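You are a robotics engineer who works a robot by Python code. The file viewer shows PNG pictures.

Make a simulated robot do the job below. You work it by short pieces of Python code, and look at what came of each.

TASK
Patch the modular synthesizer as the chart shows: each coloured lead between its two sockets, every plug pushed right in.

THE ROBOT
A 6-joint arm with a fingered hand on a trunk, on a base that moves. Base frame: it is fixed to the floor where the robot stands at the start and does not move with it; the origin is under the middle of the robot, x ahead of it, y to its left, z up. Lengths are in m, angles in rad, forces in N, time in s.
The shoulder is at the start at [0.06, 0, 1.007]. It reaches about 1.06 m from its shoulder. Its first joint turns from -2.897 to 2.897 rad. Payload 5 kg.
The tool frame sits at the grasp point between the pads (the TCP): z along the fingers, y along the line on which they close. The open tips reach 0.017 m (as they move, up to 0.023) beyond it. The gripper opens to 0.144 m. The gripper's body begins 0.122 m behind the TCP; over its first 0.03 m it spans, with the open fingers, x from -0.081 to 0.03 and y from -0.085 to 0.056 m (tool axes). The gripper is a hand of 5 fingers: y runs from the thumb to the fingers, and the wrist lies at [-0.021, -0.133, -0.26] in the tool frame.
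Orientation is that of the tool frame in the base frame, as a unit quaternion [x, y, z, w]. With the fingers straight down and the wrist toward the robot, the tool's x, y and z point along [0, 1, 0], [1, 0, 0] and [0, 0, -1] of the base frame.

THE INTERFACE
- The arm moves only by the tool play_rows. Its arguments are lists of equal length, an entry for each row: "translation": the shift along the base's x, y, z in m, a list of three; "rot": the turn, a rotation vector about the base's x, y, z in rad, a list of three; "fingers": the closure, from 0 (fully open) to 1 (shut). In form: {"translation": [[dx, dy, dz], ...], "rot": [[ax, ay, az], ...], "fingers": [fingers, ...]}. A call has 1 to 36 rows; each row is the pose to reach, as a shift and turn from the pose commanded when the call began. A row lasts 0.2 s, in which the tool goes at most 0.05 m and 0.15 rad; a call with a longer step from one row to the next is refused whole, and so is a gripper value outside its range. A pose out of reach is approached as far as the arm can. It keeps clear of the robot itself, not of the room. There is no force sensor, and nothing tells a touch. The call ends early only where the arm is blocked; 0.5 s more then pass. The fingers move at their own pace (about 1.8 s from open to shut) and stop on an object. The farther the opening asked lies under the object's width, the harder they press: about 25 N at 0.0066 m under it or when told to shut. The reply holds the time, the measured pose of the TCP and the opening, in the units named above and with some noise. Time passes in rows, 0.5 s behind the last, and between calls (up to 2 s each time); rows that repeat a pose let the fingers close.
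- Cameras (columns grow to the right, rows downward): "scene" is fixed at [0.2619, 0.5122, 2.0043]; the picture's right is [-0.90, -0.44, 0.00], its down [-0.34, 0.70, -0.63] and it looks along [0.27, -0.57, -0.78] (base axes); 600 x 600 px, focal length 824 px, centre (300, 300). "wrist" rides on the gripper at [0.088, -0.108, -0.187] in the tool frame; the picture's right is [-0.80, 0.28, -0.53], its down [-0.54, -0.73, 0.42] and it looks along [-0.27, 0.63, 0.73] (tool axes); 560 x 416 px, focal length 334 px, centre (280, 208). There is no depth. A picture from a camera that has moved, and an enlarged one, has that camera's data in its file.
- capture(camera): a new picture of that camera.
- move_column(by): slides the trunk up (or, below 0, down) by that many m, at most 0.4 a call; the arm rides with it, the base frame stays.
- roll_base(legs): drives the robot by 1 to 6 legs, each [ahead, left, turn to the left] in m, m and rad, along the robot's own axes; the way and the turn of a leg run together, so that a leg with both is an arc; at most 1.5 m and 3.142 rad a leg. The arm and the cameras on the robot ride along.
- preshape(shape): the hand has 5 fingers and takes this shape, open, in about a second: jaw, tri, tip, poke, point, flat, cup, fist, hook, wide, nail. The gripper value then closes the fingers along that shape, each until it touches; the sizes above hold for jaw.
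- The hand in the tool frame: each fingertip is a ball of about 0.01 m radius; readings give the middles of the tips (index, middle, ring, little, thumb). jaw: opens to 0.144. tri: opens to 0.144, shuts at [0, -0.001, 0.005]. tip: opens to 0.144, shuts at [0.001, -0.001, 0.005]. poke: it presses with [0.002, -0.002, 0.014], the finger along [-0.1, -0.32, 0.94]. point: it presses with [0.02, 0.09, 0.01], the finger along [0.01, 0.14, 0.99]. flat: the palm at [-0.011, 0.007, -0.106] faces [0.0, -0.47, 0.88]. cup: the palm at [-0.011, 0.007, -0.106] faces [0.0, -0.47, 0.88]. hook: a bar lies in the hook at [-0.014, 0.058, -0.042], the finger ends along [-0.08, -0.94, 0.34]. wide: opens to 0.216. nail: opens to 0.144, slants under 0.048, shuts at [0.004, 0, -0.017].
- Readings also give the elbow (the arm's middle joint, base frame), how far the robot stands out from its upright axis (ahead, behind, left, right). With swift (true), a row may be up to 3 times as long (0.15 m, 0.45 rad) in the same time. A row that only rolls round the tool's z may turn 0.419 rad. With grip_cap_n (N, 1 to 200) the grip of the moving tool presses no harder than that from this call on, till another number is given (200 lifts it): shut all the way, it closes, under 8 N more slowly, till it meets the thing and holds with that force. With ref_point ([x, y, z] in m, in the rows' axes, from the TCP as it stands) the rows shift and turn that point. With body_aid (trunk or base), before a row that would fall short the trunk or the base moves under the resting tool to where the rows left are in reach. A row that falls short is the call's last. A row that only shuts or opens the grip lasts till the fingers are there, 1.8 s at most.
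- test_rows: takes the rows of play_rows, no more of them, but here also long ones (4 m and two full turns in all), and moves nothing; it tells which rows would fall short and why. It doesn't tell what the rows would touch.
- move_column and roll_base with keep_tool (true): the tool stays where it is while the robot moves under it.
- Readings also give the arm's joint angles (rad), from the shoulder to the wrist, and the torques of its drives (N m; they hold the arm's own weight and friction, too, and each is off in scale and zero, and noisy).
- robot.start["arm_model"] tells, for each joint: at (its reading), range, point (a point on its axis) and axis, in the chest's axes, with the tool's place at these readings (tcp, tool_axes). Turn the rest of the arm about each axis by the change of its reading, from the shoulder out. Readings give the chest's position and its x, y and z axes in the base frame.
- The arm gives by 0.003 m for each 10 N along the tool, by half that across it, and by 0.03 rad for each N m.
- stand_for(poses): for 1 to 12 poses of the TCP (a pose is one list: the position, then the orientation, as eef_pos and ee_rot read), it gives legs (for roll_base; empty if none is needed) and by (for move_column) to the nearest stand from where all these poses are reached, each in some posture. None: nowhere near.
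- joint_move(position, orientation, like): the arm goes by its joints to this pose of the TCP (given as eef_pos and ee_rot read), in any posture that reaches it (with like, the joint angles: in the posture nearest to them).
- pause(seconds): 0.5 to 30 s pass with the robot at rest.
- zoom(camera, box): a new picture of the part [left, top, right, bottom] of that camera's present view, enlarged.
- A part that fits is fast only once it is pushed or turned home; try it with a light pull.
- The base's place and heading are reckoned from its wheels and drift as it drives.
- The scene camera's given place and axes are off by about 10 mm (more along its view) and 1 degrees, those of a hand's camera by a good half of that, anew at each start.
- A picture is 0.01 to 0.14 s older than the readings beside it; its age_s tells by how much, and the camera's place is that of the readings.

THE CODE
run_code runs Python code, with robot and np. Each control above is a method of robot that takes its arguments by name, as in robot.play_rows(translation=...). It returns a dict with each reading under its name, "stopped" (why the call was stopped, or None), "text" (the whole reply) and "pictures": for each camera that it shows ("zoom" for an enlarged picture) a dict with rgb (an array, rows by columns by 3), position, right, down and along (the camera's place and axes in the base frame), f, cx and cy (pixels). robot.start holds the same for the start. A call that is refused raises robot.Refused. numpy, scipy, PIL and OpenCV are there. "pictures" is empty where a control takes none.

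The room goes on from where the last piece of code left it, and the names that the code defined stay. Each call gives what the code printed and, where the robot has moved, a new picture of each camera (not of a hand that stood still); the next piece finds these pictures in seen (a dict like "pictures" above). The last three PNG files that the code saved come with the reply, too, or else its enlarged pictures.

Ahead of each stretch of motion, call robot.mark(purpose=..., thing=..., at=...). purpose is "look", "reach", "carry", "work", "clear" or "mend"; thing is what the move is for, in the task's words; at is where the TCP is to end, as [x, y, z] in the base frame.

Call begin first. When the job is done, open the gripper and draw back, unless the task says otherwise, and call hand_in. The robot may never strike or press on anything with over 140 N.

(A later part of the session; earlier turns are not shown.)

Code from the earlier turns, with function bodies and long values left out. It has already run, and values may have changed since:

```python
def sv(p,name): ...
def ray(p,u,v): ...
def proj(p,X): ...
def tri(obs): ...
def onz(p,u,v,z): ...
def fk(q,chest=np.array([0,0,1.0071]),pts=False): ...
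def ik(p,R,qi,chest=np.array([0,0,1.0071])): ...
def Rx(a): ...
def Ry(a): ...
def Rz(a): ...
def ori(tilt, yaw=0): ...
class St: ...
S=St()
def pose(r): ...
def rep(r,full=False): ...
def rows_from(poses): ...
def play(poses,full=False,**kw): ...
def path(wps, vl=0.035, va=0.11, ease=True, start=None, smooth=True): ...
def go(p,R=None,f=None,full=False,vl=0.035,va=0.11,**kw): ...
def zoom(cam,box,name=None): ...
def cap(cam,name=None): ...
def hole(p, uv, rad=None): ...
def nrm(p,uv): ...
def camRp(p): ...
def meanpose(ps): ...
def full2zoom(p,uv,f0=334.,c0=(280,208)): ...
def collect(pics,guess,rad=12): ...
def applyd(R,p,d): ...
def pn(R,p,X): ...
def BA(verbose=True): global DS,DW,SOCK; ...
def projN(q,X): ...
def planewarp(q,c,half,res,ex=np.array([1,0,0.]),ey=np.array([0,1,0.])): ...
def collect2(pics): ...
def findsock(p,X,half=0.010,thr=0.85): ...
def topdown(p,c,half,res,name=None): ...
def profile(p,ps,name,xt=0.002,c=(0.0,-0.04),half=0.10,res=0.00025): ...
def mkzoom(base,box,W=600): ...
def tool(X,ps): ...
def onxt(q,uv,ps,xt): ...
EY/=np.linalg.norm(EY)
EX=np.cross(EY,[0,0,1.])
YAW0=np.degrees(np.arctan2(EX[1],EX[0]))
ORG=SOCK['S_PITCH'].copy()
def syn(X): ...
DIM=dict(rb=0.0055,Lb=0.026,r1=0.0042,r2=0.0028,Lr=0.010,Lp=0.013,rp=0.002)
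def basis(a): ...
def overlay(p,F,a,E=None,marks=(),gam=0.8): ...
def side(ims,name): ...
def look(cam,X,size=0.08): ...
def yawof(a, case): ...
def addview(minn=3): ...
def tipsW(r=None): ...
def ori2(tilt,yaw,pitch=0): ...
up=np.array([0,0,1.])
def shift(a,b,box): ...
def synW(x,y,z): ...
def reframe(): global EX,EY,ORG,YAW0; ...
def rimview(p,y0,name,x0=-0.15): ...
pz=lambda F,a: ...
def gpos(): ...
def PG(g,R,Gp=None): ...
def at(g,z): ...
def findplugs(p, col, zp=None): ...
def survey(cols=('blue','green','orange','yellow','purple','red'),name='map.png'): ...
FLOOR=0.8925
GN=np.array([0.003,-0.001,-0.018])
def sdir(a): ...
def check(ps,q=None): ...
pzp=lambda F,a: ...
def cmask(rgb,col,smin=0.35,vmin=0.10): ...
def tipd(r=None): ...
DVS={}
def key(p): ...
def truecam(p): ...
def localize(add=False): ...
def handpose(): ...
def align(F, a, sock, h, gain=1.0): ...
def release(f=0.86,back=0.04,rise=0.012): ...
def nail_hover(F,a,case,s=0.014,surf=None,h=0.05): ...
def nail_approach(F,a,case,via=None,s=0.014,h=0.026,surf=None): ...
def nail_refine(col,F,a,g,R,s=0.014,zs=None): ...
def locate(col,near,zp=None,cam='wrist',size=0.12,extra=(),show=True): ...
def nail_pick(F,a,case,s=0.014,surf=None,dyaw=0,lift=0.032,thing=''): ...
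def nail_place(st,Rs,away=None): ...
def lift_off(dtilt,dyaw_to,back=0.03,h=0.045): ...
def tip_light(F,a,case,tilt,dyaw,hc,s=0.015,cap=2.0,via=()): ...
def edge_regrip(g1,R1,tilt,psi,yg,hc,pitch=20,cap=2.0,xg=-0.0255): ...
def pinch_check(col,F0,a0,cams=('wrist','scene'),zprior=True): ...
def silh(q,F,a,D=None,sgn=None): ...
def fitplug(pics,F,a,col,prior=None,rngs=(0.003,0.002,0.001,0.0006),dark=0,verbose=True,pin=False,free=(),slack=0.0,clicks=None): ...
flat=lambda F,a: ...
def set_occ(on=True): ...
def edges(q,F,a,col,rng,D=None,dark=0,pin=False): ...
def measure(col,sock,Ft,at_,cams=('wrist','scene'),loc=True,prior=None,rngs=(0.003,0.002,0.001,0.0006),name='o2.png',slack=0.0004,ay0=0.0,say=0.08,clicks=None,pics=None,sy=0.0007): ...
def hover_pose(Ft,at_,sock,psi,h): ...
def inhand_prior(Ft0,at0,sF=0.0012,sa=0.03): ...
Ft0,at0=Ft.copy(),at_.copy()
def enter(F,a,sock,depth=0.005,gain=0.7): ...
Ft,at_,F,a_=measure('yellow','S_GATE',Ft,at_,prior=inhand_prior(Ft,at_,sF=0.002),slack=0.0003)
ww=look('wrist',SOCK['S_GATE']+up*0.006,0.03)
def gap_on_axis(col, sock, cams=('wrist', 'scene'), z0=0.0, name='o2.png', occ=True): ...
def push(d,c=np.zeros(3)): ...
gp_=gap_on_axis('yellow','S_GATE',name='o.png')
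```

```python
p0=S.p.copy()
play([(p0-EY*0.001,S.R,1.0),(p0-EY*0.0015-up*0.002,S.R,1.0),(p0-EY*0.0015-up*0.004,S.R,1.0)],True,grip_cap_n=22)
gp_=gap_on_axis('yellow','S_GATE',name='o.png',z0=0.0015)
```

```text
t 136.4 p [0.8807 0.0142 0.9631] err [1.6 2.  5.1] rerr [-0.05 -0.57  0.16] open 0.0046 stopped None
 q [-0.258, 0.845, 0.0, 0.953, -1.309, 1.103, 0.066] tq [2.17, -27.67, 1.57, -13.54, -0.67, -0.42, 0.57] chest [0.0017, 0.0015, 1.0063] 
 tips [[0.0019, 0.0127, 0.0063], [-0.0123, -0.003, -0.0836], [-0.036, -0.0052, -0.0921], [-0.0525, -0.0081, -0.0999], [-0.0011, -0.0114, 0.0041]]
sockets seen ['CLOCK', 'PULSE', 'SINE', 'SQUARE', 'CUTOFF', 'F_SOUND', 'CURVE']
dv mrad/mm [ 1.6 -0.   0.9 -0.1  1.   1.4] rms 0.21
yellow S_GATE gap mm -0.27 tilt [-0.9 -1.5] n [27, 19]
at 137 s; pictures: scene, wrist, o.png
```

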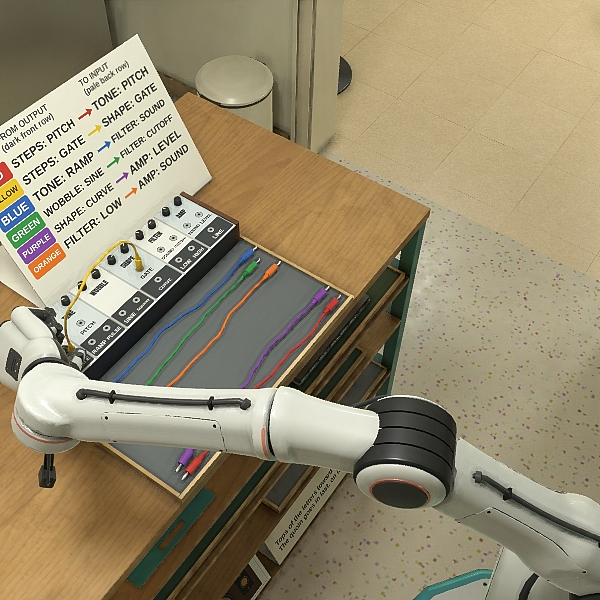

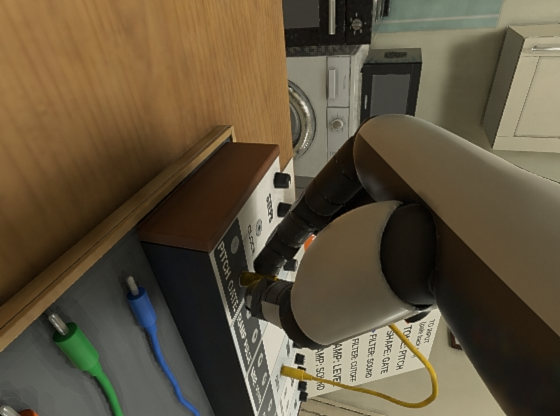

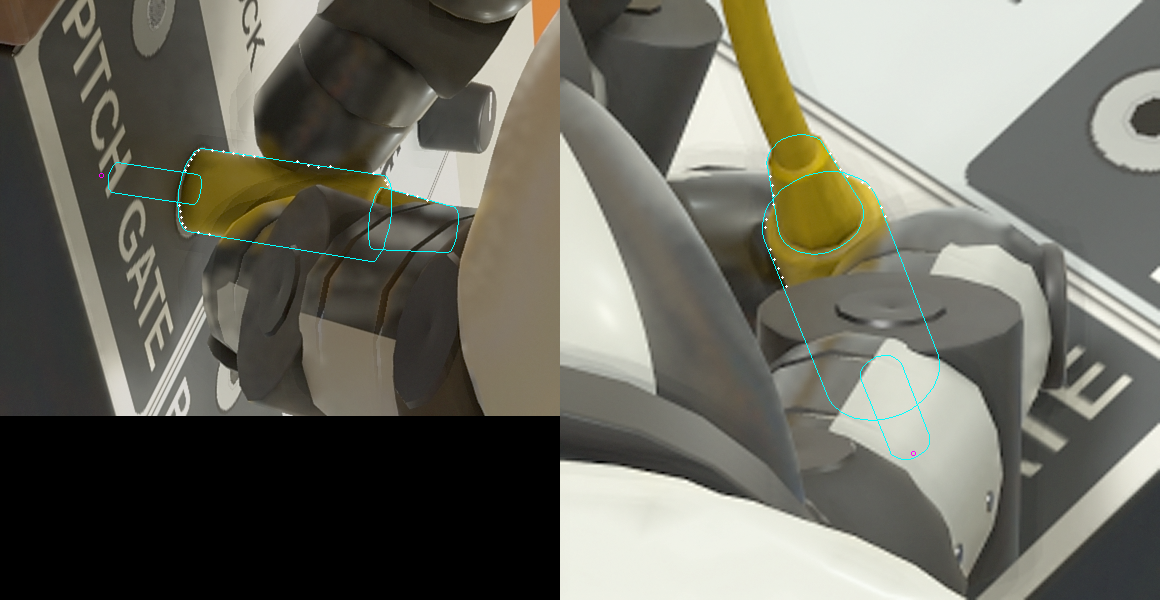

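```python
play([(S.p+up*0.004+EY*0.001,S.R,1.0),(S.p+up*0.0085+EY*0.001,S.R,1.0)],True)
gp_=gap_on_axis('yellow','S_GATE',name='o.png')
if gp_<0.0008:
    ps,wp=release(back=0.04)
    Rn=ori2(15,YAW0+15)
    wp+=[(PG(synW(-0.13,-0.02,0.075),Rn),Rn,0.8)]
    robot.mark(purpose='clear',thing='yellow plug in STEPS: GATE',at=wp[-1][0].tolist())
    ps+=path(wp,vl=0.028,va=0.11,start=ps[-1]);check(ps);play(ps)
    sv(zoom('scene',[0,170,260,430]),'o2.png')
```

```text
t 137.4 p [0.8794 0.0135 0.9646] err [ 0.1  0.3 -1.9] rerr [0.01 0.02 0.08] open 0.0048 stopped None
 q [-0.257, 0.84, 0.0, 0.949, -1.299, 1.11, 0.049] tq [1.54, -38.03, 1.46, -20.4, -2.28, -1.63, 0.24] chest [0.0018, 0.0011, 1.0062] 
 tips [[0.0019, 0.0127, 0.0063], [-0.0115, -0.0026, -0.0835], [-0.036, -0.0052, -0.0921], [-0.0525, -0.0081, -0.0999], [0.001, -0.0138, 0.0034]]
sockets seen ['CLOCK', 'PULSE', 'SINE', 'SQUARE', 'CUTOFF', 'F_SOUND', 'CURVE']
dv mrad/mm [ 1.7  0.4  0.1 -0.   0.6  0.6] rms 0.18
yellow S_GATE gap mm -0.31 tilt [1.7 0.2] n [26, 18]
rows 11 ikerr 0.0 max step [0.04 0.12 0.   0.16 0.14 0.09 0.09] min|q6| 0.84 end [-0.13  0.33  0.    1.46 -0.55  0.84 -0.12]
t 141.2 p [0.7525 0.0401 1.0226] err [-0.   0.2  0.5] rerr [-0.14  0.01 -0.27] open 0.0249 stopped None
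at 141 s; pictures: scene, wrist, o.png, o2.png
```

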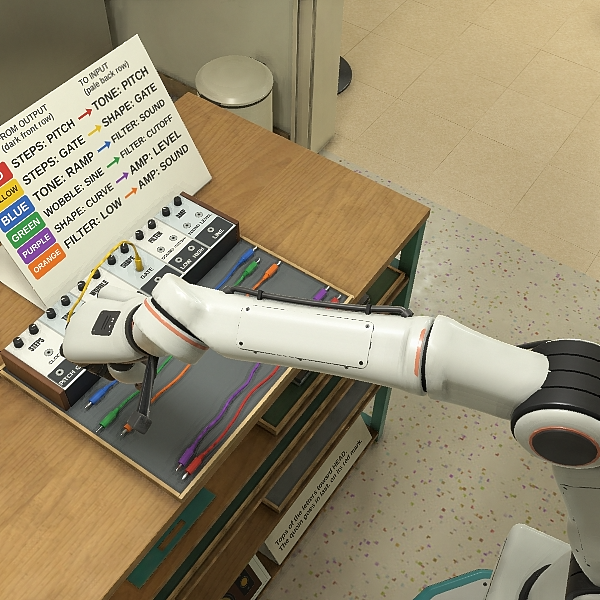

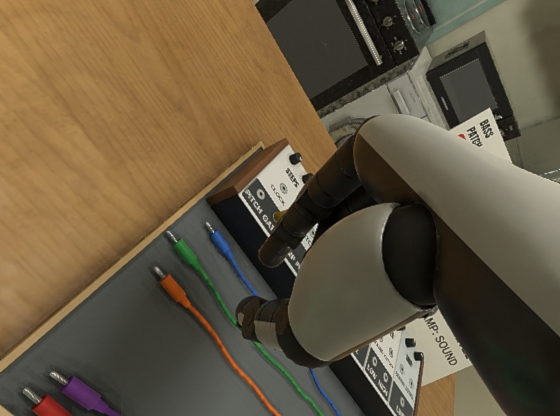

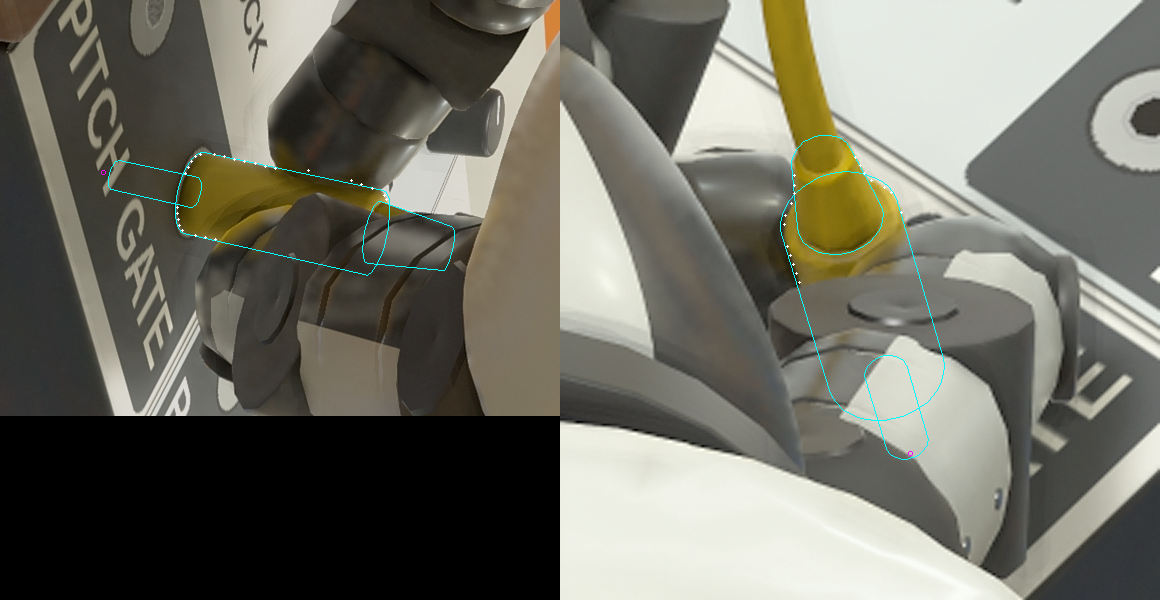

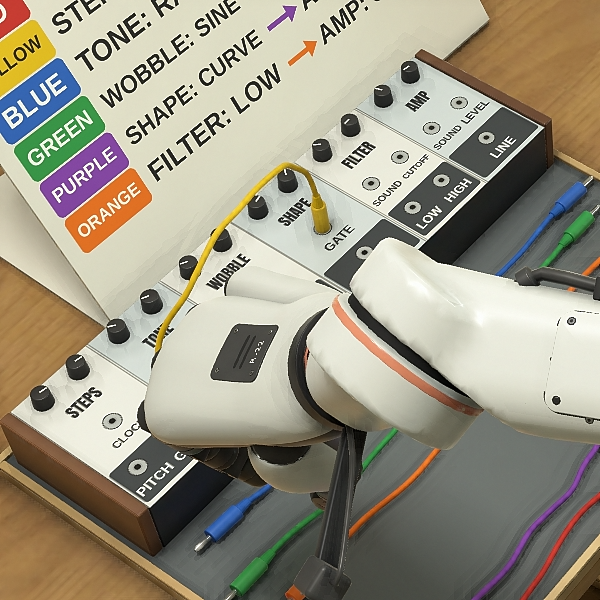

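```python
PL=survey(('purple','red','green','orange','blue'))
def pick_end(col,end):
    c=[x for x in PL[col] if -0.262<syn(x[0])[0]<-0.03]
    return min(c,key=lambda x:syn(x[0])[1]) if end=='R' else max(c,key=lambda x:syn(x[0])[1])
Fr,ar=pick_end('red','R');g=Fr-ar*0.014
R0=ori2(0,YAW0,0)
robot.mark(purpose='reach',thing='red lead, right plug',at=PG(at(g,FLOOR+0.018),R0).tolist())
ps=path([(PG(at(g+EY*0.04+EX*0.01,FLOOR+0.075),R0),R0,0.93),(PG(at(g,FLOOR+0.034),R0),R0,0.935)],vl=0.04);check(ps);play(ps,True,grip_cap_n=5)
Fr,ar=locate('red',g);Fp,ap=locate('purple',pick_end('purple','R')[0]+EY*0.013,show=False)
print([(syn(t)*1000).round(1) for t in tipsW()])
```

```text
purple centre [-229.1  -15.3] dir 96.2 n 43
purple centre [-219.8 -385.4] dir 88.2 n 36
red centre [-246.9  -10.8] dir 90.4 n 56
red centre [-238.7 -391. ] dir 27.7 n 10
green centre [-295.5   38.7] dir 83.7 n 14
green centre [-92.6   3.9] dir 91.1 n 56
green centre [ -86.6 -366. ] dir -89.1 n 53
orange centre [-119.1 -382.7] dir -89.3 n 56
blue centre [ -63.6 -386.4] dir -91.8 n 52
blue centre [-51.  -16.6] dir 88.0 n 56
rows 13 ikerr 0.0 max step [0.08 0.05 0.   0.07 0.1  0.03 0.1 ] min|q6| 0.7 end [ 0.67  0.24  0.    1.8   0.38  0.7  -1.1 ]
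t 144.2 p [ 0.5894 -0.3129  0.9307] err [-0.7  0.3 -0.8] rerr [ 0.25  0.06 -0.08] open 0.012 stopped None
 q [0.675, 0.236, 0.0, 1.803, 0.389, 0.703, -1.103] tq [1.13, -22.39, 1.68, -17.35, 0.64, -0.95, 0.23] chest [0.002, 0.0002, 1.0068] 
 tips [[0.0016, 0.0149, 0.0043], [-0.0116, -0.0054, -0.0667], [-0.0362, -0.0098, -0.079], [-0.0512, -0.0123, -0.0883], [0.0004, -0.0163, 0.0027]]
red centre [-248.5 -381.9  -44.5] dir [-90.3   0.1] n 46
purple centre [-221.2 -386.4  -44.5] dir [-91.8  -0. ] n 30
[array([-224.8, -390.2,  -15.7]), array([-256. , -391.3,  -14.1])]
at 144 s; pictures: scene, wrist, map.png, o.png
```

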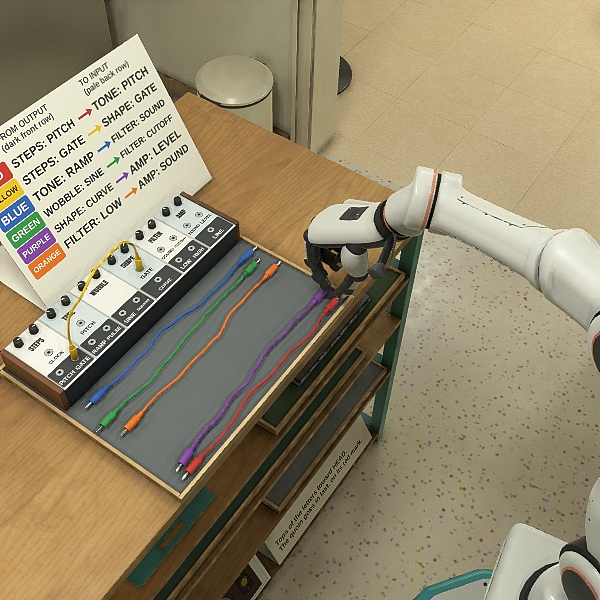

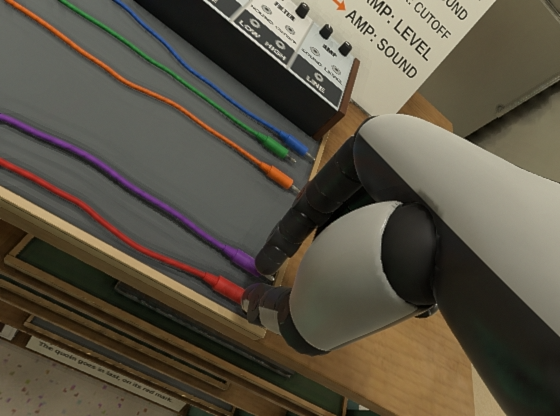

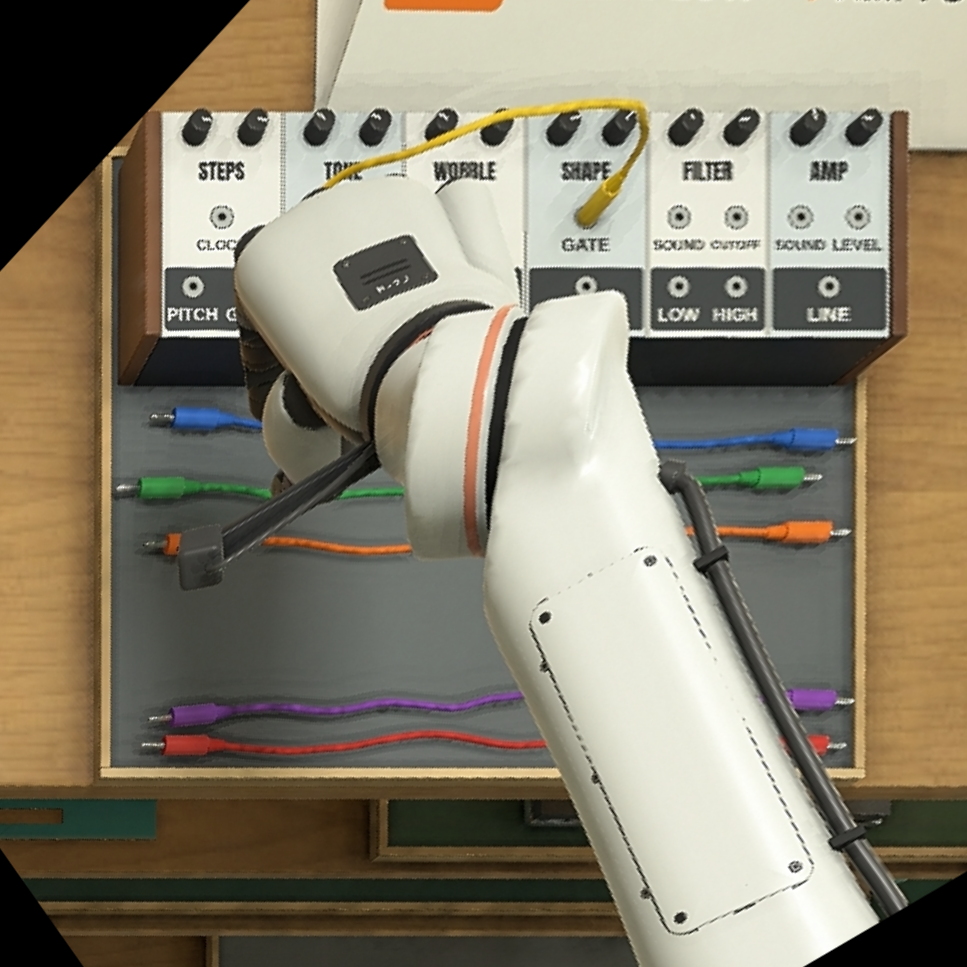

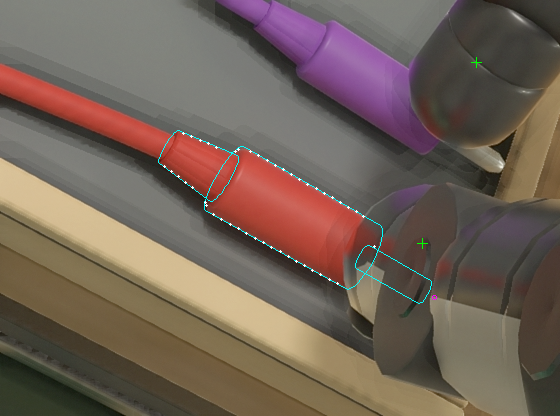

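```python
def gs(x,y,h): return at(synW(x,y,0),FLOOR+h)
robot.mark(purpose='work',thing='red lead, right plug: make room round it',at=PG(gs(-0.218,-0.383,0.016),R0).tolist())
ps=path([(PG(gs(-0.2505,-0.383,0.030),R0),R0,0.935),(PG(gs(-0.2505,-0.383,0.0185),R0),R0,0.935)],vl=0.008)
ps+=path([(PG(gs(-0.240,-0.383,0.0182),R0),R0,0.935),(PG(gs(-0.234,-0.383,0.0165),R0),R0,0.935),(PG(gs(-0.217,-0.383,0.0162),R0),R0,0.70)],vl=0.005,start=ps[-1])
ps+=[ps[-1]]
ps+=path([(PG(gs(-0.222,-0.383,0.060),R0),R0,0.70)],vl=0.02,start=ps[-1])
play(ps,True)
r=robot.preshape(shape='nail');S.f=0.0;S.last=r
PL=survey(('purple','red','orange'))
Fr,ar=locate('red',synW(-0.232,-0.382,0));Fp,ap=locate('purple',synW(-0.17,-0.385,0),show=False)
```

```text
t 148.9 p [ 0.6087 -0.3085  0.9581] err [-0.1 -1.2  0.6] rerr [ 0.16 -0.01 -0.08] open 0.0433 stopped None
 q [0.644, 0.243, 0.0, 1.724, 0.3, 0.754, -1.011] tq [1.22, -22.15, 1.46, -18.49, 0.6, -1.01, 0.21] chest [0.0021, 0.0002, 1.0068] 
 tips [[0.0005, 0.0319, 0.0059], [-0.0116, -0.0054, -0.0667], [-0.0362, -0.0098, -0.079], [-0.0512, -0.0123, -0.0883], [0.0001, -0.034, 0.0043]]
purple centre [-209.7  -14.4] dir 89.6 n 55
purple centre [-177.6 -382.4] dir -81.6 n 56
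red centre [-246.3 -380.8] dir -89.7 n 56
red centre [-246.1  -10.8] dir 90.3 n 56
orange centre [-291.7  -80.8] dir 86.5 n 6
orange centre [-290.2  -32.9] dir -95.5 n 14
orange centre [-126.3  -12.7] dir 90.5 n 56
orange centre [-119.3 -382.7] dir -89.3 n 56
red centre [-246.1 -381.5  -44.4] dir [-90.   0.] n 56
purple centre [-177.5 -383.1  -44.5] dir [-81.9   0.1] n 56
at 150 s; pictures: scene, wrist, map.png, o.png
```

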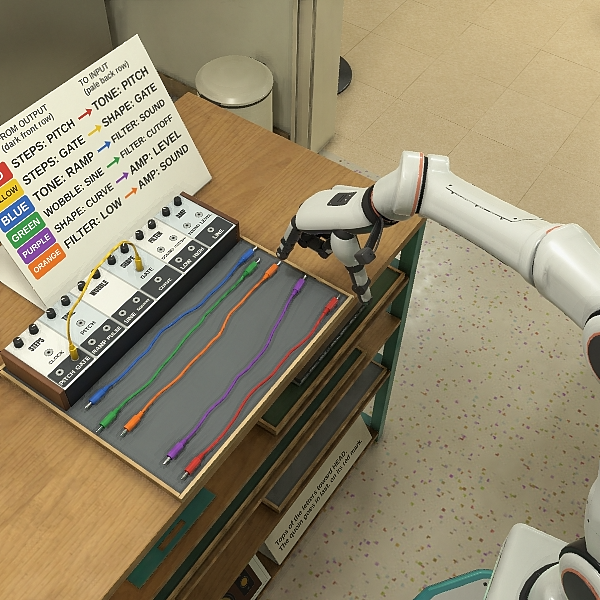

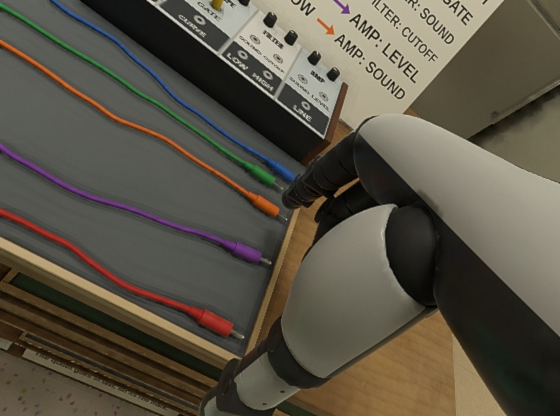

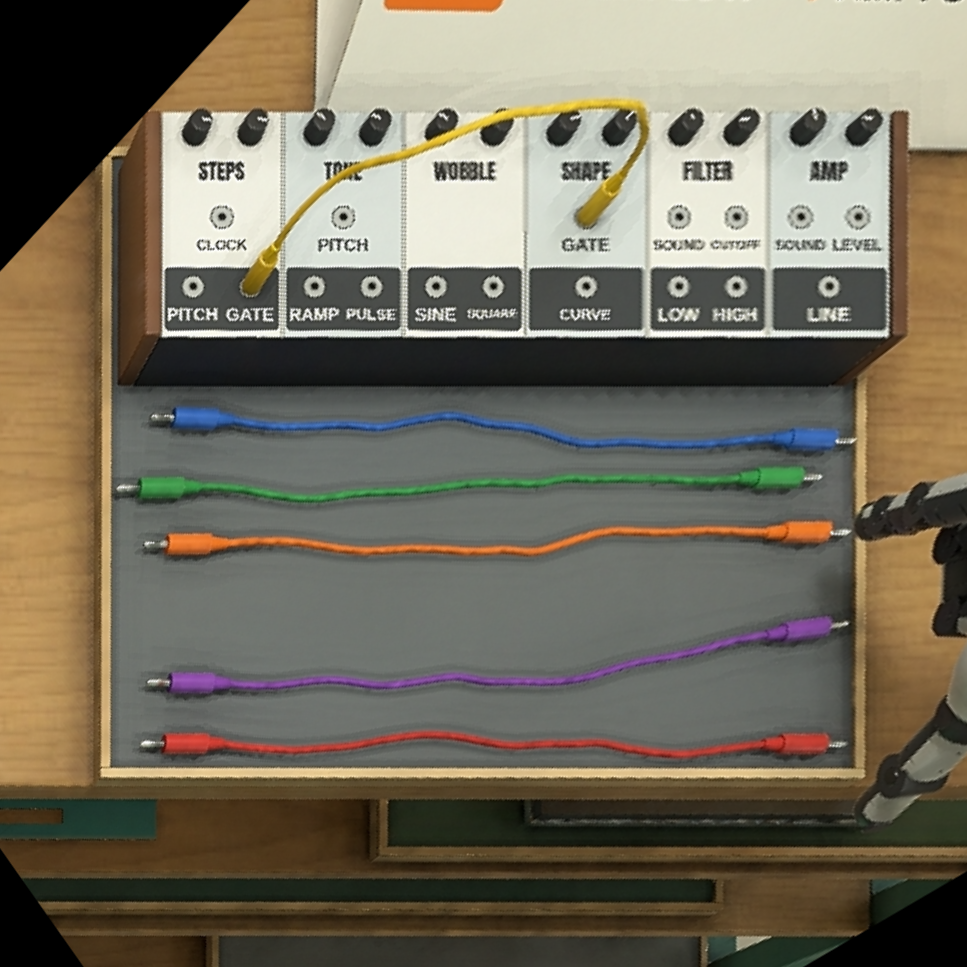

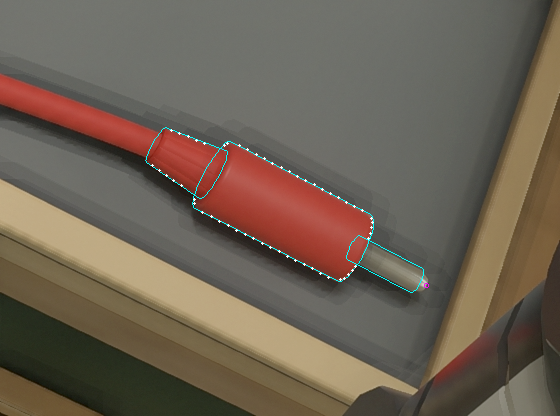

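```python
robot.mark(purpose='reach',thing='red lead, right plug',at=PG(gs(-0.2345,-0.3805,0.0105),R0,GN).tolist())
ps=path([(PG(gs(-0.246,-0.3805,0.045),R0,GN),R0,0.85),(PG(gs(-0.2475,-0.3805,0.027),R0,GN),R0,0.87)],vl=0.012)
ps=[(p,R_,min(0.87,(i+1)*0.13)) for i,(p,R_,f) in enumerate(ps)]+[(ps[-1][0],R0,0.87)]
play(ps,True)
Fr,ar=locate('red',synW(-0.246,-0.382,0),size=0.07);tw=tipsW();print([(syn(t)*1000).round(1) for t in tw])
```

```text
t 152.4 p [ 0.5835 -0.3039  0.901 ] err [-0.3 -0.2 -0.5] rerr [ 0.09  0.07 -0.08] open 0.0253 stopped None
 q [0.667, 0.241, 0.0, 1.873, 0.466, 0.623, -1.145] tq [0.93, -22.2, 1.5, -17.19, 0.62, -0.79, 0.22] chest [0.002, 0.0002, 1.0068] 
 tips [[0.0031, 0.0213, -0.0155], [-0.0116, -0.0054, -0.0667], [-0.0362, -0.0098, -0.079], [-0.0512, -0.0123, -0.0883], [0.0036, -0.0238, -0.0168]]
red centre [-246.9 -380.8  -44.4] dir [-89.8  -0. ] n 44
[array([-225.5, -380.7,  -25.7]), array([-270.6, -380.1,  -24.3])]
at 152 s; pictures: scene, wrist, o.png
```

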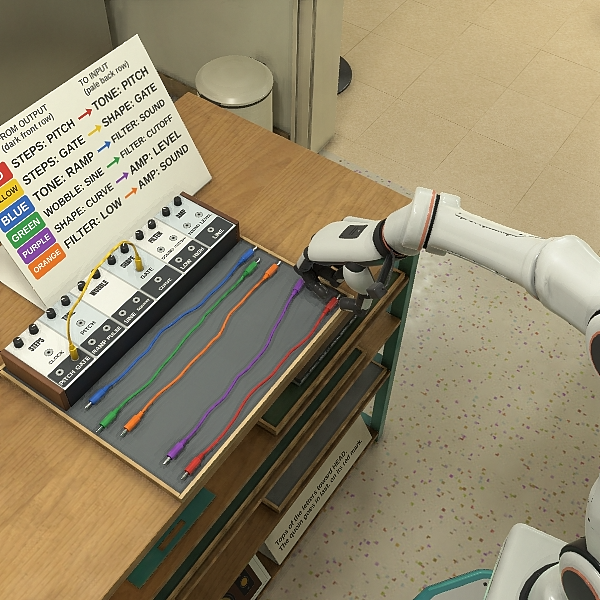

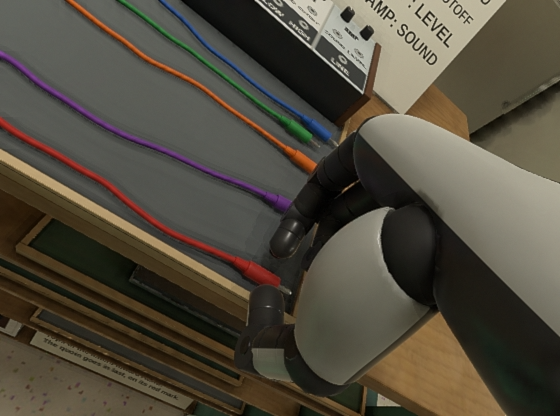

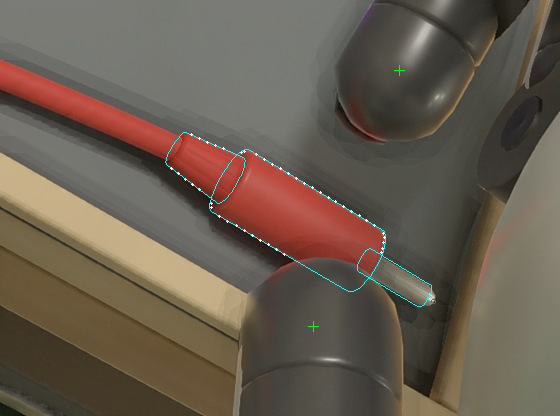

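```python
import inspect
names=['play','path','go','check','ori2','yawof','PG','at','up','look','zoom','sv','overlay','side','survey','pick_end','locate','nail_approach','nail_pick','nail_place','lift_off','tip_light','edge_regrip','hover_pose','measure','inhand_prior','enter','push','gap_on_axis','release','tipsW','tipd','sdir','align','gs','syn','synW','pinch_check']
r=robot.capture(camera='scene');p=r['pictures']['scene']
from PIL import Image
Image.fromarray(p['rgb']).resize((1000,1000)).save('a.png')
r=robot.capture(camera='wrist');p=r['pictures']['wrist']
Image.fromarray(p['rgb']).resize((1120,832)).save('b.png')
```

```text
at 152 s; pictures: a.png, b.png
```

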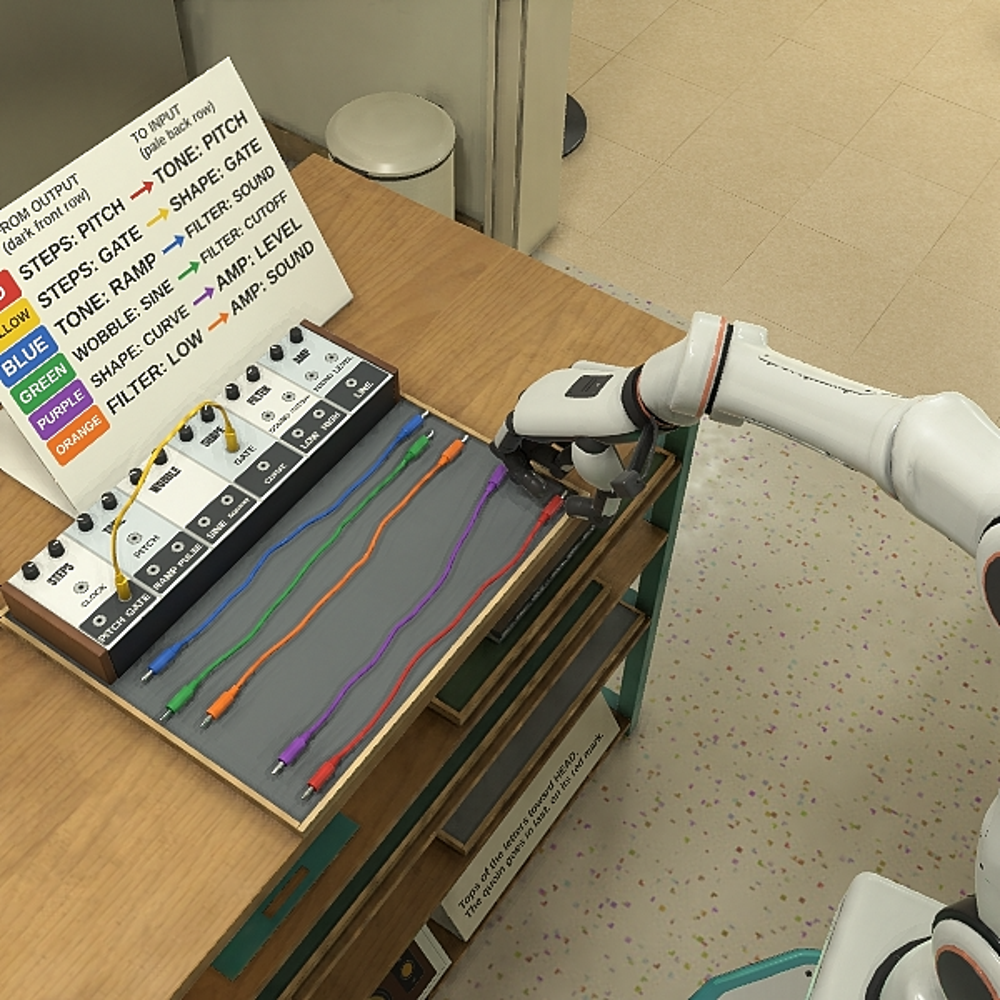

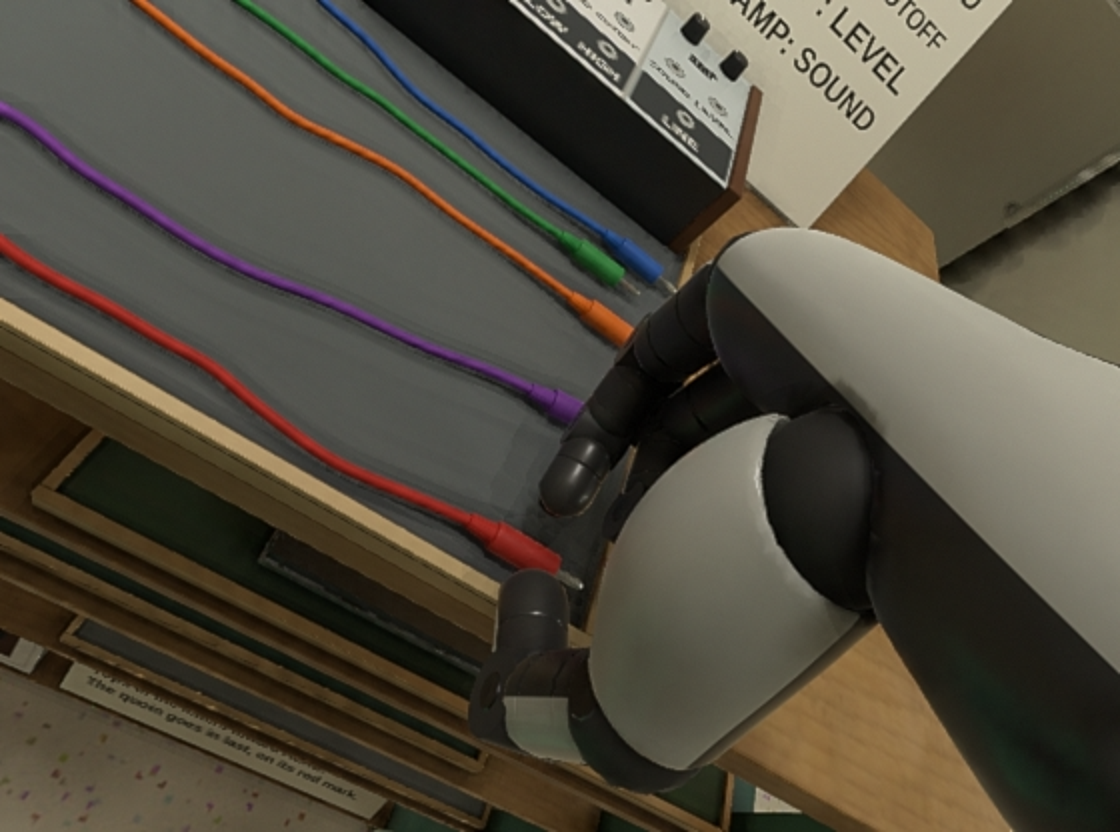

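```python
robot.mark(purpose='reach',thing='red lead, right plug',at=PG(gs(-0.2345,-0.3805,0.0105),R0,GN).tolist())
ps=path([(PG(gs(-0.2465,-0.3805,0.0155),R0,GN),R0,0.88),(PG(gs(-0.2340,-0.3805,0.0145),R0,GN),R0,0.915)],vl=0.005)
check(ps);play(ps,True,grip_cap_n=5)
print([(syn(t)*1000).round(1) for t in tipsW()],tipd())
F,a=locate('red',gs(-0.237,-0.38,0))
z=look('scene',gs(-0.237,-0.38,0.005),0.12);sv(z,'a.png')
```

```text
rows 7 ikerr 0.0 max step [0.   0.01 0.   0.01 0.01 0.01 0.01] min|q6| 0.59 end [ 0.65  0.29  0.    1.84  0.49  0.6  -1.14]
t 154.4 p [ 0.5966 -0.3056  0.8892] err [-0.6  0.1  0.2] rerr [ 0.09  0.07 -0.08] open 0.0127 stopped None
 q [0.654, 0.286, 0.0, 1.845, 0.482, 0.6, -1.141] tq [1.36, -22.93, 1.41, -16.84, 0.68, -0.91, 0.16] chest [0.002, 0.0002, 1.0068] 
 tips [[0.0043, 0.0174, -0.0148], [-0.0125, -0.0058, -0.0675], [-0.0355, -0.0098, -0.0787], [-0.0524, -0.0123, -0.088], [0.0033, -0.018, -0.018]]
[array([-216.2, -379.2,  -38.1]), array([-251.6, -380.2,  -34.9])] 0.0355584026637868
red centre [-238.6 -382.4  -44.5] dir [-85.6   0.1] n 29
at 155 s; pictures: scene, wrist, o.png, a.png
```

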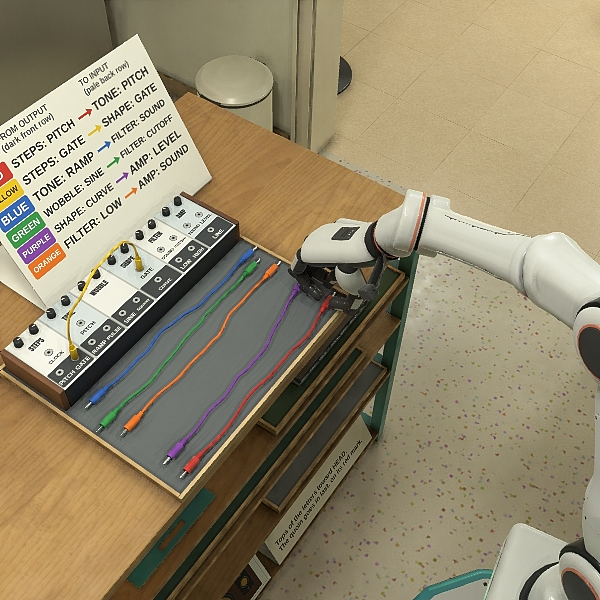

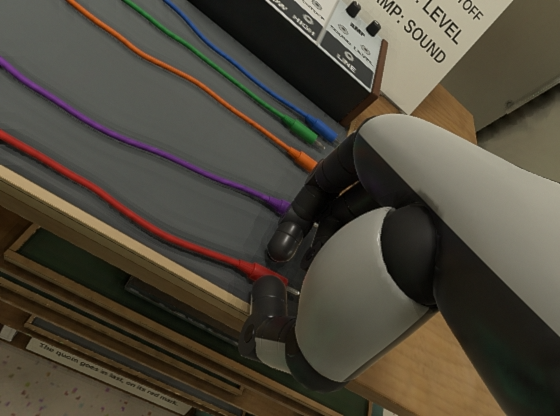

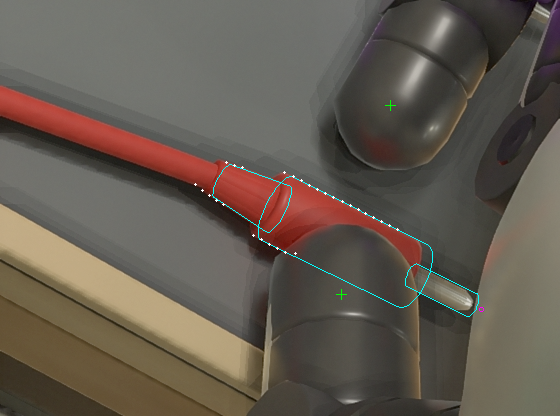

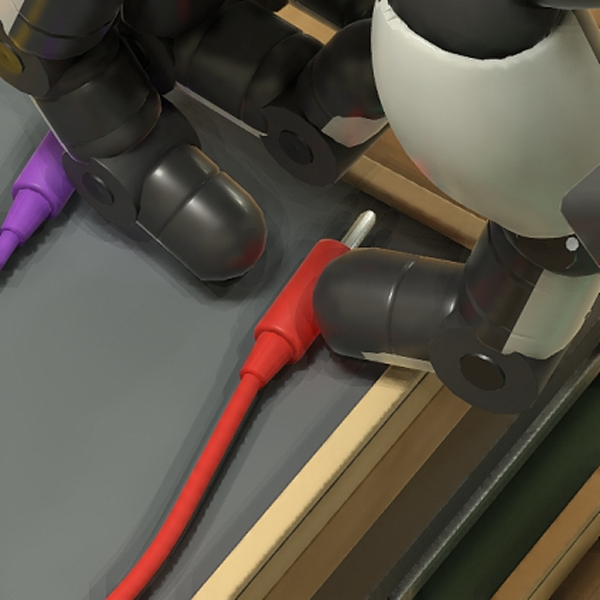

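```python
Rp=ori2(0,YAW0+2,3)
Pd=PG(gs(-0.2320,-0.3812,0.0108),Rp,GN)
ps=path([(PG(gs(-0.2322,-0.3812,0.0135),Rp,GN),Rp,0.915),(Pd,Rp,0.915)],vl=0.003,ease=False)+[(Pd,Rp,0.915)]
play(ps,True)
wa=zoom('wrist',[235,225,325,315])
print([(syn(t)*1000).round(1) for t in tipsW()],tipd())
play([(Pd,Rp,1.0)],grip_cap_n=5)
robot.mark(purpose='carry',thing='red lead, right plug',at=(Pd+up*0.032).tolist())
play([(Pd+up*0.008*i,Rp,1.0) for i in range(1,5)],True)
wc=zoom('wrist',[235,225,325,315]);print('tips',tipd())
side([overlay(i,None,None,gam=0.6) for i in (wa,wc)],'o.png')
```

```text
t 155.2 p [ 0.6015 -0.3075  0.8878] err [ 1.4 -0.7  2.4] rerr [ 0.08 -0.01  0.2 ] open 0.0137 stopped None
 q [0.674, 0.288, 0.0, 1.868, 0.646, 0.586, -1.33] tq [0.99, -19.21, 1.33, -15.5, 0.54, -0.55, 0.16] chest [0.0016, 0.0004, 1.007] 
 tips [[0.0037, 0.0169, -0.0158], [-0.0125, -0.0058, -0.0675], [-0.0355, -0.0098, -0.0787], [-0.0524, -0.0123, -0.088], [0.0033, -0.018, -0.018]]
[array([-212.6, -380.4,  -37.7]), array([-247.5, -382.1,  -37.3])] 0.03497155987370309
t 156.5 p [ 0.6018 -0.3066  0.887 ] err [1.7 0.2 1.6] rerr [ 0.08 -0.01  0.2 ] open 0.0041 stopped None
t 157.7 p [ 0.6003 -0.3077  0.9178] err [ 0.2 -0.9  0.4] rerr [ 0.25 -0.02  0.04] open 0.0031 stopped None
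 q [0.675, 0.246, 0.0, 1.843, 0.555, 0.642, -1.255] tq [1.21, -21.39, 1.5, -17.75, 0.68, -0.52, 0.24] chest [0.002, 0.0003, 1.0068] 
 tips [[0.0053, 0.0083, -0.0162], [-0.012, -0.0037, -0.0805], [-0.0346, -0.0067, -0.0904], [-0.0516, -0.0088, -0.0979], [0.0035, -0.0158, -0.0181]]
tips 0.02424169961038211
at 158 s; pictures: scene, wrist, o.png
```

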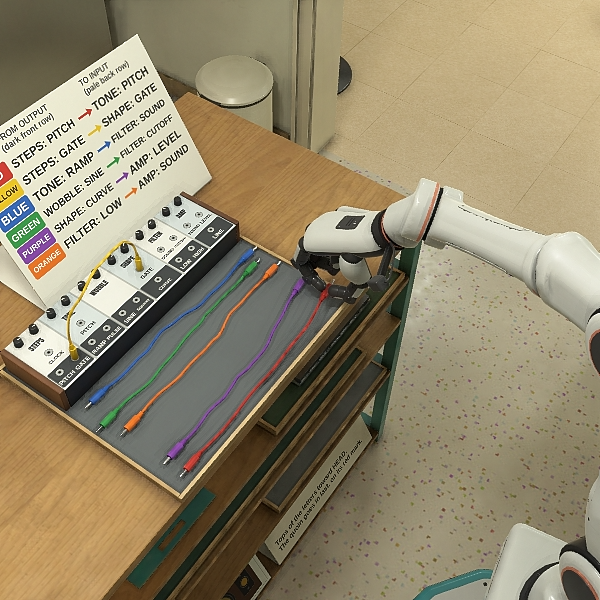

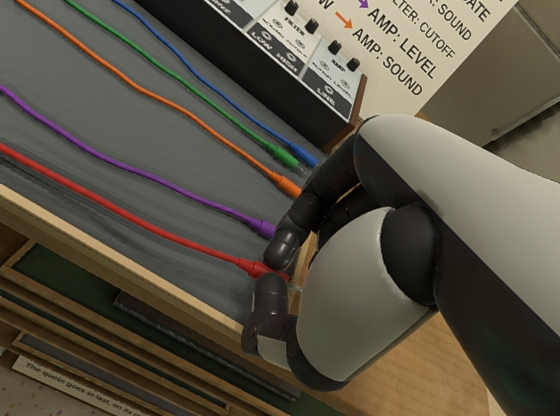

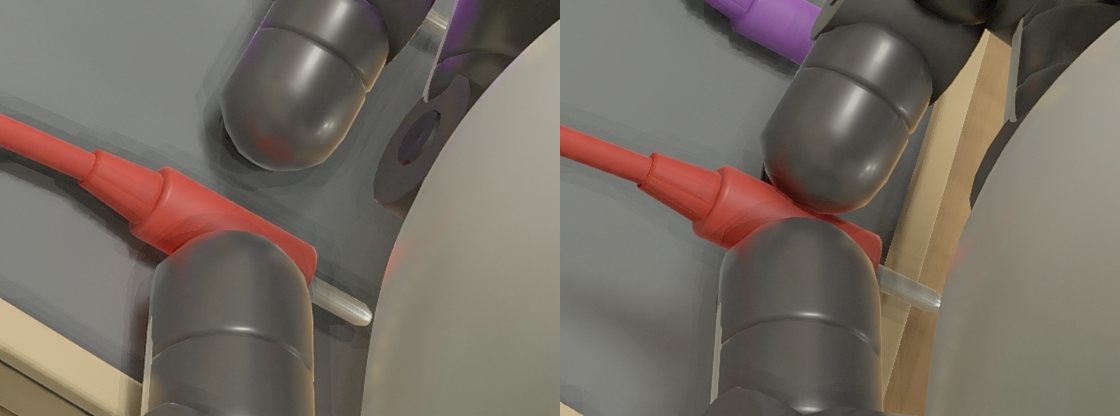

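```python
import linecache
import re
for k in range(36,59):
    src=''.join(linecache.getlines('code%d'%k))
    # drop function bodies
    out=[];skip=False
    for l in src.splitlines():
        if l.startswith('def '): skip=True;continue
        if skip and (l.startswith(' ') or not l.strip()): continue
        skip=False;out.append(l[:200])
    t='\n'.join(out)
    if 'play(' in t or 'push(' in t or 'enter(' in t or 'go(' in t: print('####',k);print(t[:900])
```

```text
#### 36

Fy,ay=[x for x in PL['yellow'] if syn(x[0])[1]<-0.2][0]
FLOOR=0.8925
GN=np.array([0.003,-0.001,-0.018])
gp=synW(-0.1735,-0.3610,0);R0=ori2(0,YAW0,0)
robot.mark(purpose='reach',thing='yellow lead, right plug',at=PG(at(gp,FLOOR+0.012),R0,GN).tolist())
r=robot.preshape(shape='nail');S.f=0
S.f=0.0
ps=[(S.p,S.R,0.85)]
ps+=path([(PG(at(gp,FLOOR+0.028),R0,GN),R0,0.85)],vl=0.015,start=ps[-1])
r=play(ps,True)
w=look('wrist',at(gp,0.91),0.10);sc=look('scene',at(gp,0.915),0.14)
F,a_,E=fitplug([w],Fy,ay,'yellow',prior=pz)
tw=tipsW();print([syn(t) for t in tw],syn(F-a_*0.013))
side([overlay(w,F,a_,E[0],tw,gam=0.6),overlay(sc,None,None,None,tw,gam=0.6)],'o.png')
#### 37

Pd=PG(at(gp-EX*0.001,FLOOR+0.0105),R0,GN)
r=play([(Pd+up*0.012,R0,0.85),(Pd+up*0.005,R0,0.85),(Pd+up*0.001,R0,0.85),(Pd,R0,0.85),(Pd,R0,0.85)],True)
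wa=zoom('wrist',[235,225,325,315])
r=play([(Pd,R0,1.0)],True,grip_cap_n=5)
wb=zoom('wrist',[235,225,325,315])
robot.mark(purpose='carry',thing='yellow lead, right plug',at=(Pd+up*0.032).tolist())
r=play([(Pd+up*0.008*i,R0,1.0) for i in (1,2,3,4)],True)
wc=zoom('wrist',[235,225,325,315]);sc=look('scene',at(gp,0.93),0.09)
side([overlay(i,None,None,gam=0.6) for i in (wa,wb)],'o.png')
side([overlay(i,None,None,gam=0.6) for i in (wc,sc)],'o2.png')
#### 39

for pit in (20,):
    R=ori2(58,YAW0,pit);print(ik(synW(-0.024,-0.345,0.0054)-R@G,R,[0.2,0.6,0,1.5,-1.8,0.7,0.8]))
st=synW(-0.008,-0.345,0)
robot.mark(purpose='carry',thing='yellow lead, right plug: to the panel edge for a pin-down grip',at=PG(st+up*0.012,R0,GN).tolist())
Rs=ori2(0,YAW0+4,0)
wp=[(PG(synW(-0.172,-0.428,0.0),R0,GN),R0,1.0),(PG(synW(-0.11,-0.40,0.035),R0,GN),R0,1.0),(PG(st+up*0.030,Rs,GN),Rs,1.0)]
r=play(path(wp,vl=0.02),True)
w=look('wrist',st+up*0.02,0.12);sc=look('scene',st+up*0.02,0.16)
side([overlay(i,None,None,None,tipsW(),gam=0.7) for i in (w,sc)],'o.png')
#### 40

addview()
st=synW(0.0,-0.337,0);Rs=ori2(4,YAW0+8,0)
ps=path([(PG(st+up*0.0115,Rs,GN),Rs,1.0)],vl=0.008)
ps+=[(ps[-1][0],Rs,0.83)]
r=play(ps,True)
w=look('wrist',st+up*0.005,0.12);sc=look('scene',st+up*0.005,0.16)
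side([overlay(i,None,None,None,tipsW(),gam=0.7) for i in (w,sc)],'o.png')
#### 42

Fy,ay=F.copy(),a_.copy();ay[2]=0;ay/=np.linalg.norm(ay)
PZ=0.9432
gp=at(Fy-ay*0.016,PZ+0.0112)
Rg=ori2(56,yawof(ay,'A'),2);print(yawof(ay,'A'),syn(gp))
robot.mark(purpose='clear',thing='yellow lead, right plug',at=(S.p+up*0.04-EX*0.03).tolist())
ps=path([(S.p+up*0.016-EX*0.002,S.R,0.83),(S.p+up*0.045-EX*0.03,ori2(18,YAW0+10),0.83)],vl=0.018)
q=check(ps)
r=play(ps)
robot.mark(purpose='reach',thing='yellow lead, right plug',at=PG(gp,Rg).tolist())
r=robot.preshape(shape='tip');S.f=0.0
ps=path([(PG(gp+up*0.035-EX*0.015,ori2(42,YAW0+18)),ori2(42,YAW0+18),0.8),(PG(gp+up*0.016,Rg),Rg,0.86)],vl=0.015,va=0.09)
check(ps,q)
r=play(ps,True)
w=look('wrist',gp,0.08)
pzp=lambda F,a:np.array([(F[2]-(ORG[2]+0.0056))/0.0006,a[2]/0.01])
F,a_,E=fitplug([w],Fy,ay,'yellow',prior=lambda F,a:np.r_[(F-Fy)@ay/0.001,a[2]/0.01])
tw=tipsW();print([syn(t) for t in tw],syn(F-a_*0.016),sdir(a_))
overlay(w,F,a_,E[0],tw
#### 44

g1=at(synW(0.0078,-0.3368,0),PZ+0.0112)
R1=Rg
ps=path([(PG(g1+up*0.010,R1),R1,0.86),(PG(g1,R1),R1,0.86)],vl=0.007)
ps+=[(PG(g1,R1),R1,0.985)]
r=play(ps,True,grip_cap_n=2.5)
wa=zoom('wrist',[225,235,305,325])
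robot.mark(purpose='work',thing='yellow lead, right plug: slide it to the panel edge for a centred grip',at=PG(at(synW(-0.0245,-0.333,0),PZ+0.0054),ori2(57,YAW0+8,19.5)).tolist())
R2=ori2(57,YAW0+8,2);g2=at(synW(-0.0245,-0.333,0),PZ+0.0112)
ps=path([(PG(g2,R2),R2,0.985)],vl=0.008,va=0.08)
check(ps)
r=play(ps,True)
wb=zoom('wrist',[225,235,305,325])
side([overlay(i,None,None,gam=0.7) for i in (wa,wb)],'o.png')
#### 46

R3=ori2(57,YAW0+11,19.5);g3=at(synW(-0.0255,-0.333,0),0.9488)
ps=path([(PG(g3,R3),R3,0.95)],va=0.08)
ps[0]=(ps[0][0],ps[0][1],0.95);ps=[(p,R,0.95) for p,R,f in ps]
check(ps)
r=play(ps,True)
wa=zoom('wrist',[225,235,305,325])
r=play([(S.p,S.R,1.0)],True,grip_cap_n=10)
wb=zoom('wrist',[225,235,305,325])
side([overlay(i,None,None,gam=0.6) for i in (wa,wb)],'o.png')
#### 47

Ri=ori2(-33,YAW0-15,0)
hov=SOCK['H_GATE']+up*0.050
robot.mark(purpose='carry',thing='yellow lead, right plug to SHAPE: GATE',at=PG(SOCK['H_GATE']+up*0.017,Ri).tolist())
Rm=ori2(50,YAW0+6,14)
r=play(path([(PG(g3+up*0.025+EY*0.008,Rm),Rm,1.0)],vl=0.012),True,grip_cap_n=15)
wa=zoom('wrist',[225,235,305,325]);print(tipd())
if tipd()>0.021:
    ps=path([(PG(hov,Ri),Ri,1.0)],vl=0.02,va=0.11);check(ps)
    r=play(ps,True)
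    wb=zoom('wrist',[225,235,305,325]);sc=look('scene',hov-up*0.015,0.11)
    side([overlay(i,None,None,gam=0.6) for i in (wa,wb)],'o.png');sv(sc,'o2.png')
#### 49

DVS={}
T=truecam
Ft,at_,F,a_=measure('yellow','H_GATE',tool(F,(Pn,Rn)),Rn.T@a_)
P_,R_=align(F,a_,'H_GATE',0.0035)
r=go(P_,R_,vl=0.008,va=0.05,full=True)
Ft,at_,F,a_=measure('yellow','H_GATE',Ft,at_)
#### 50

robot.mark(purpose='work',thing='yellow plug into SHAPE: GATE',at=(S.p-up*0.019).tolist())
c=EX*0.0007+EY*0.0005
r=play([(S.p+c-up*d,S.R,1.0) for d in (0.002,0.0045,0.007,0.0095)],True)
Ft,at_,F,a_=measure('yellow','H_GATE',Ft,at_)
#### 51

c=-EX*0.0005
r=play([(S.p+c-up*d,S.R,1.0) for d in (0.003,0.006,0.009,0.0115,0.013)],True)
Ft,at_,F,a_=measure('yellow','H_GATE',Ft-at_*0.002,at_)
#### 52

sa=look('scene',SOCK['H_GATE']+up*0.008,0.045)
r=play([(S.p+up*0.003,S.R,1.0),(S.p+up*0.0055,S.R,1.0)],True)
sb=look('scene',SOCK['H_GATE']+up*0.008,0.045)
Ft,at_,F,a_=measure('yellow','H_GATE',Ft+at_*0.002,at_)
side([overlay(i,SOCK['H_GATE'],-up) for i in (sa,sb)],'o.png')
#### 54

Fy,ay=PL['yellow'][0]
g,R=nail_hover(Fy,ay,'B')
ps,wp=release()
robot.mark(purpose='clear',thing='yellow plug in SHAPE: GATE',at=wp[-1][0].tolist())
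wp+=[(PG(synW(-0.10,-0.17,0.07),ori2(-15,YAW0+10),GN),ori2(-15,YAW0+10),0.8),(PG(g+up*0.012,R,GN),R,0.7)]
ps+=path(wp,vl=0.03,va=0.11,start=ps[-1]);check(ps)
r=play(ps[:5]);robot.mark(purpose='reach',thing='yellow lead, free plug',at=PG(at(g,FLOOR+0.0105),R,GN).tolist())
#### 55

Rm=ori2(-15,YAW0+10)
r=go(PG(synW(-0.09,-0.20,0.085),Rm,GN),Rm,0.6,vl=0.035)
r=robot.preshape(shape='nail');S.f=0.0
g,R=nail_approach(Fy,ay,'B')
Fy,ay,d=nail_refine('yellow',Fy,ay,g,R)
#### 58

st=synW(-0.002,-0.008,0);st[2]=PZ
Rs=ori2(-3,YAW0-8,0)
robot.mark(purpose='carry',thing='yellow lead, second plug: to the panel edge for a pin-down grip',at=PG(st+up*0.011,Rs,GN).tolist())
R1=ori2(0,YAW0+35);R2=ori2(0,YAW0+3)
wp=[(PG(synW(-0.115,-0.005,0.045),R1,GN),R1,1.0),(PG(synW(-0.015,0.022,0.055),R2,GN),R2,1.0),(PG(st+up*0.026,Rs,GN),Rs,1.0)]
ps=path(wp,vl=0.02,va=0.12);check(ps)
r=play(ps,True)
w=look('wrist',st+up*0.02,0.12);sc=zoom('scene',[0,210,220,430])
side([overlay(i,None,None,None,gam=0.7) for i in (w,sc)],'o.png')
at 158 s; pictures: none, as the robot has not moved
```

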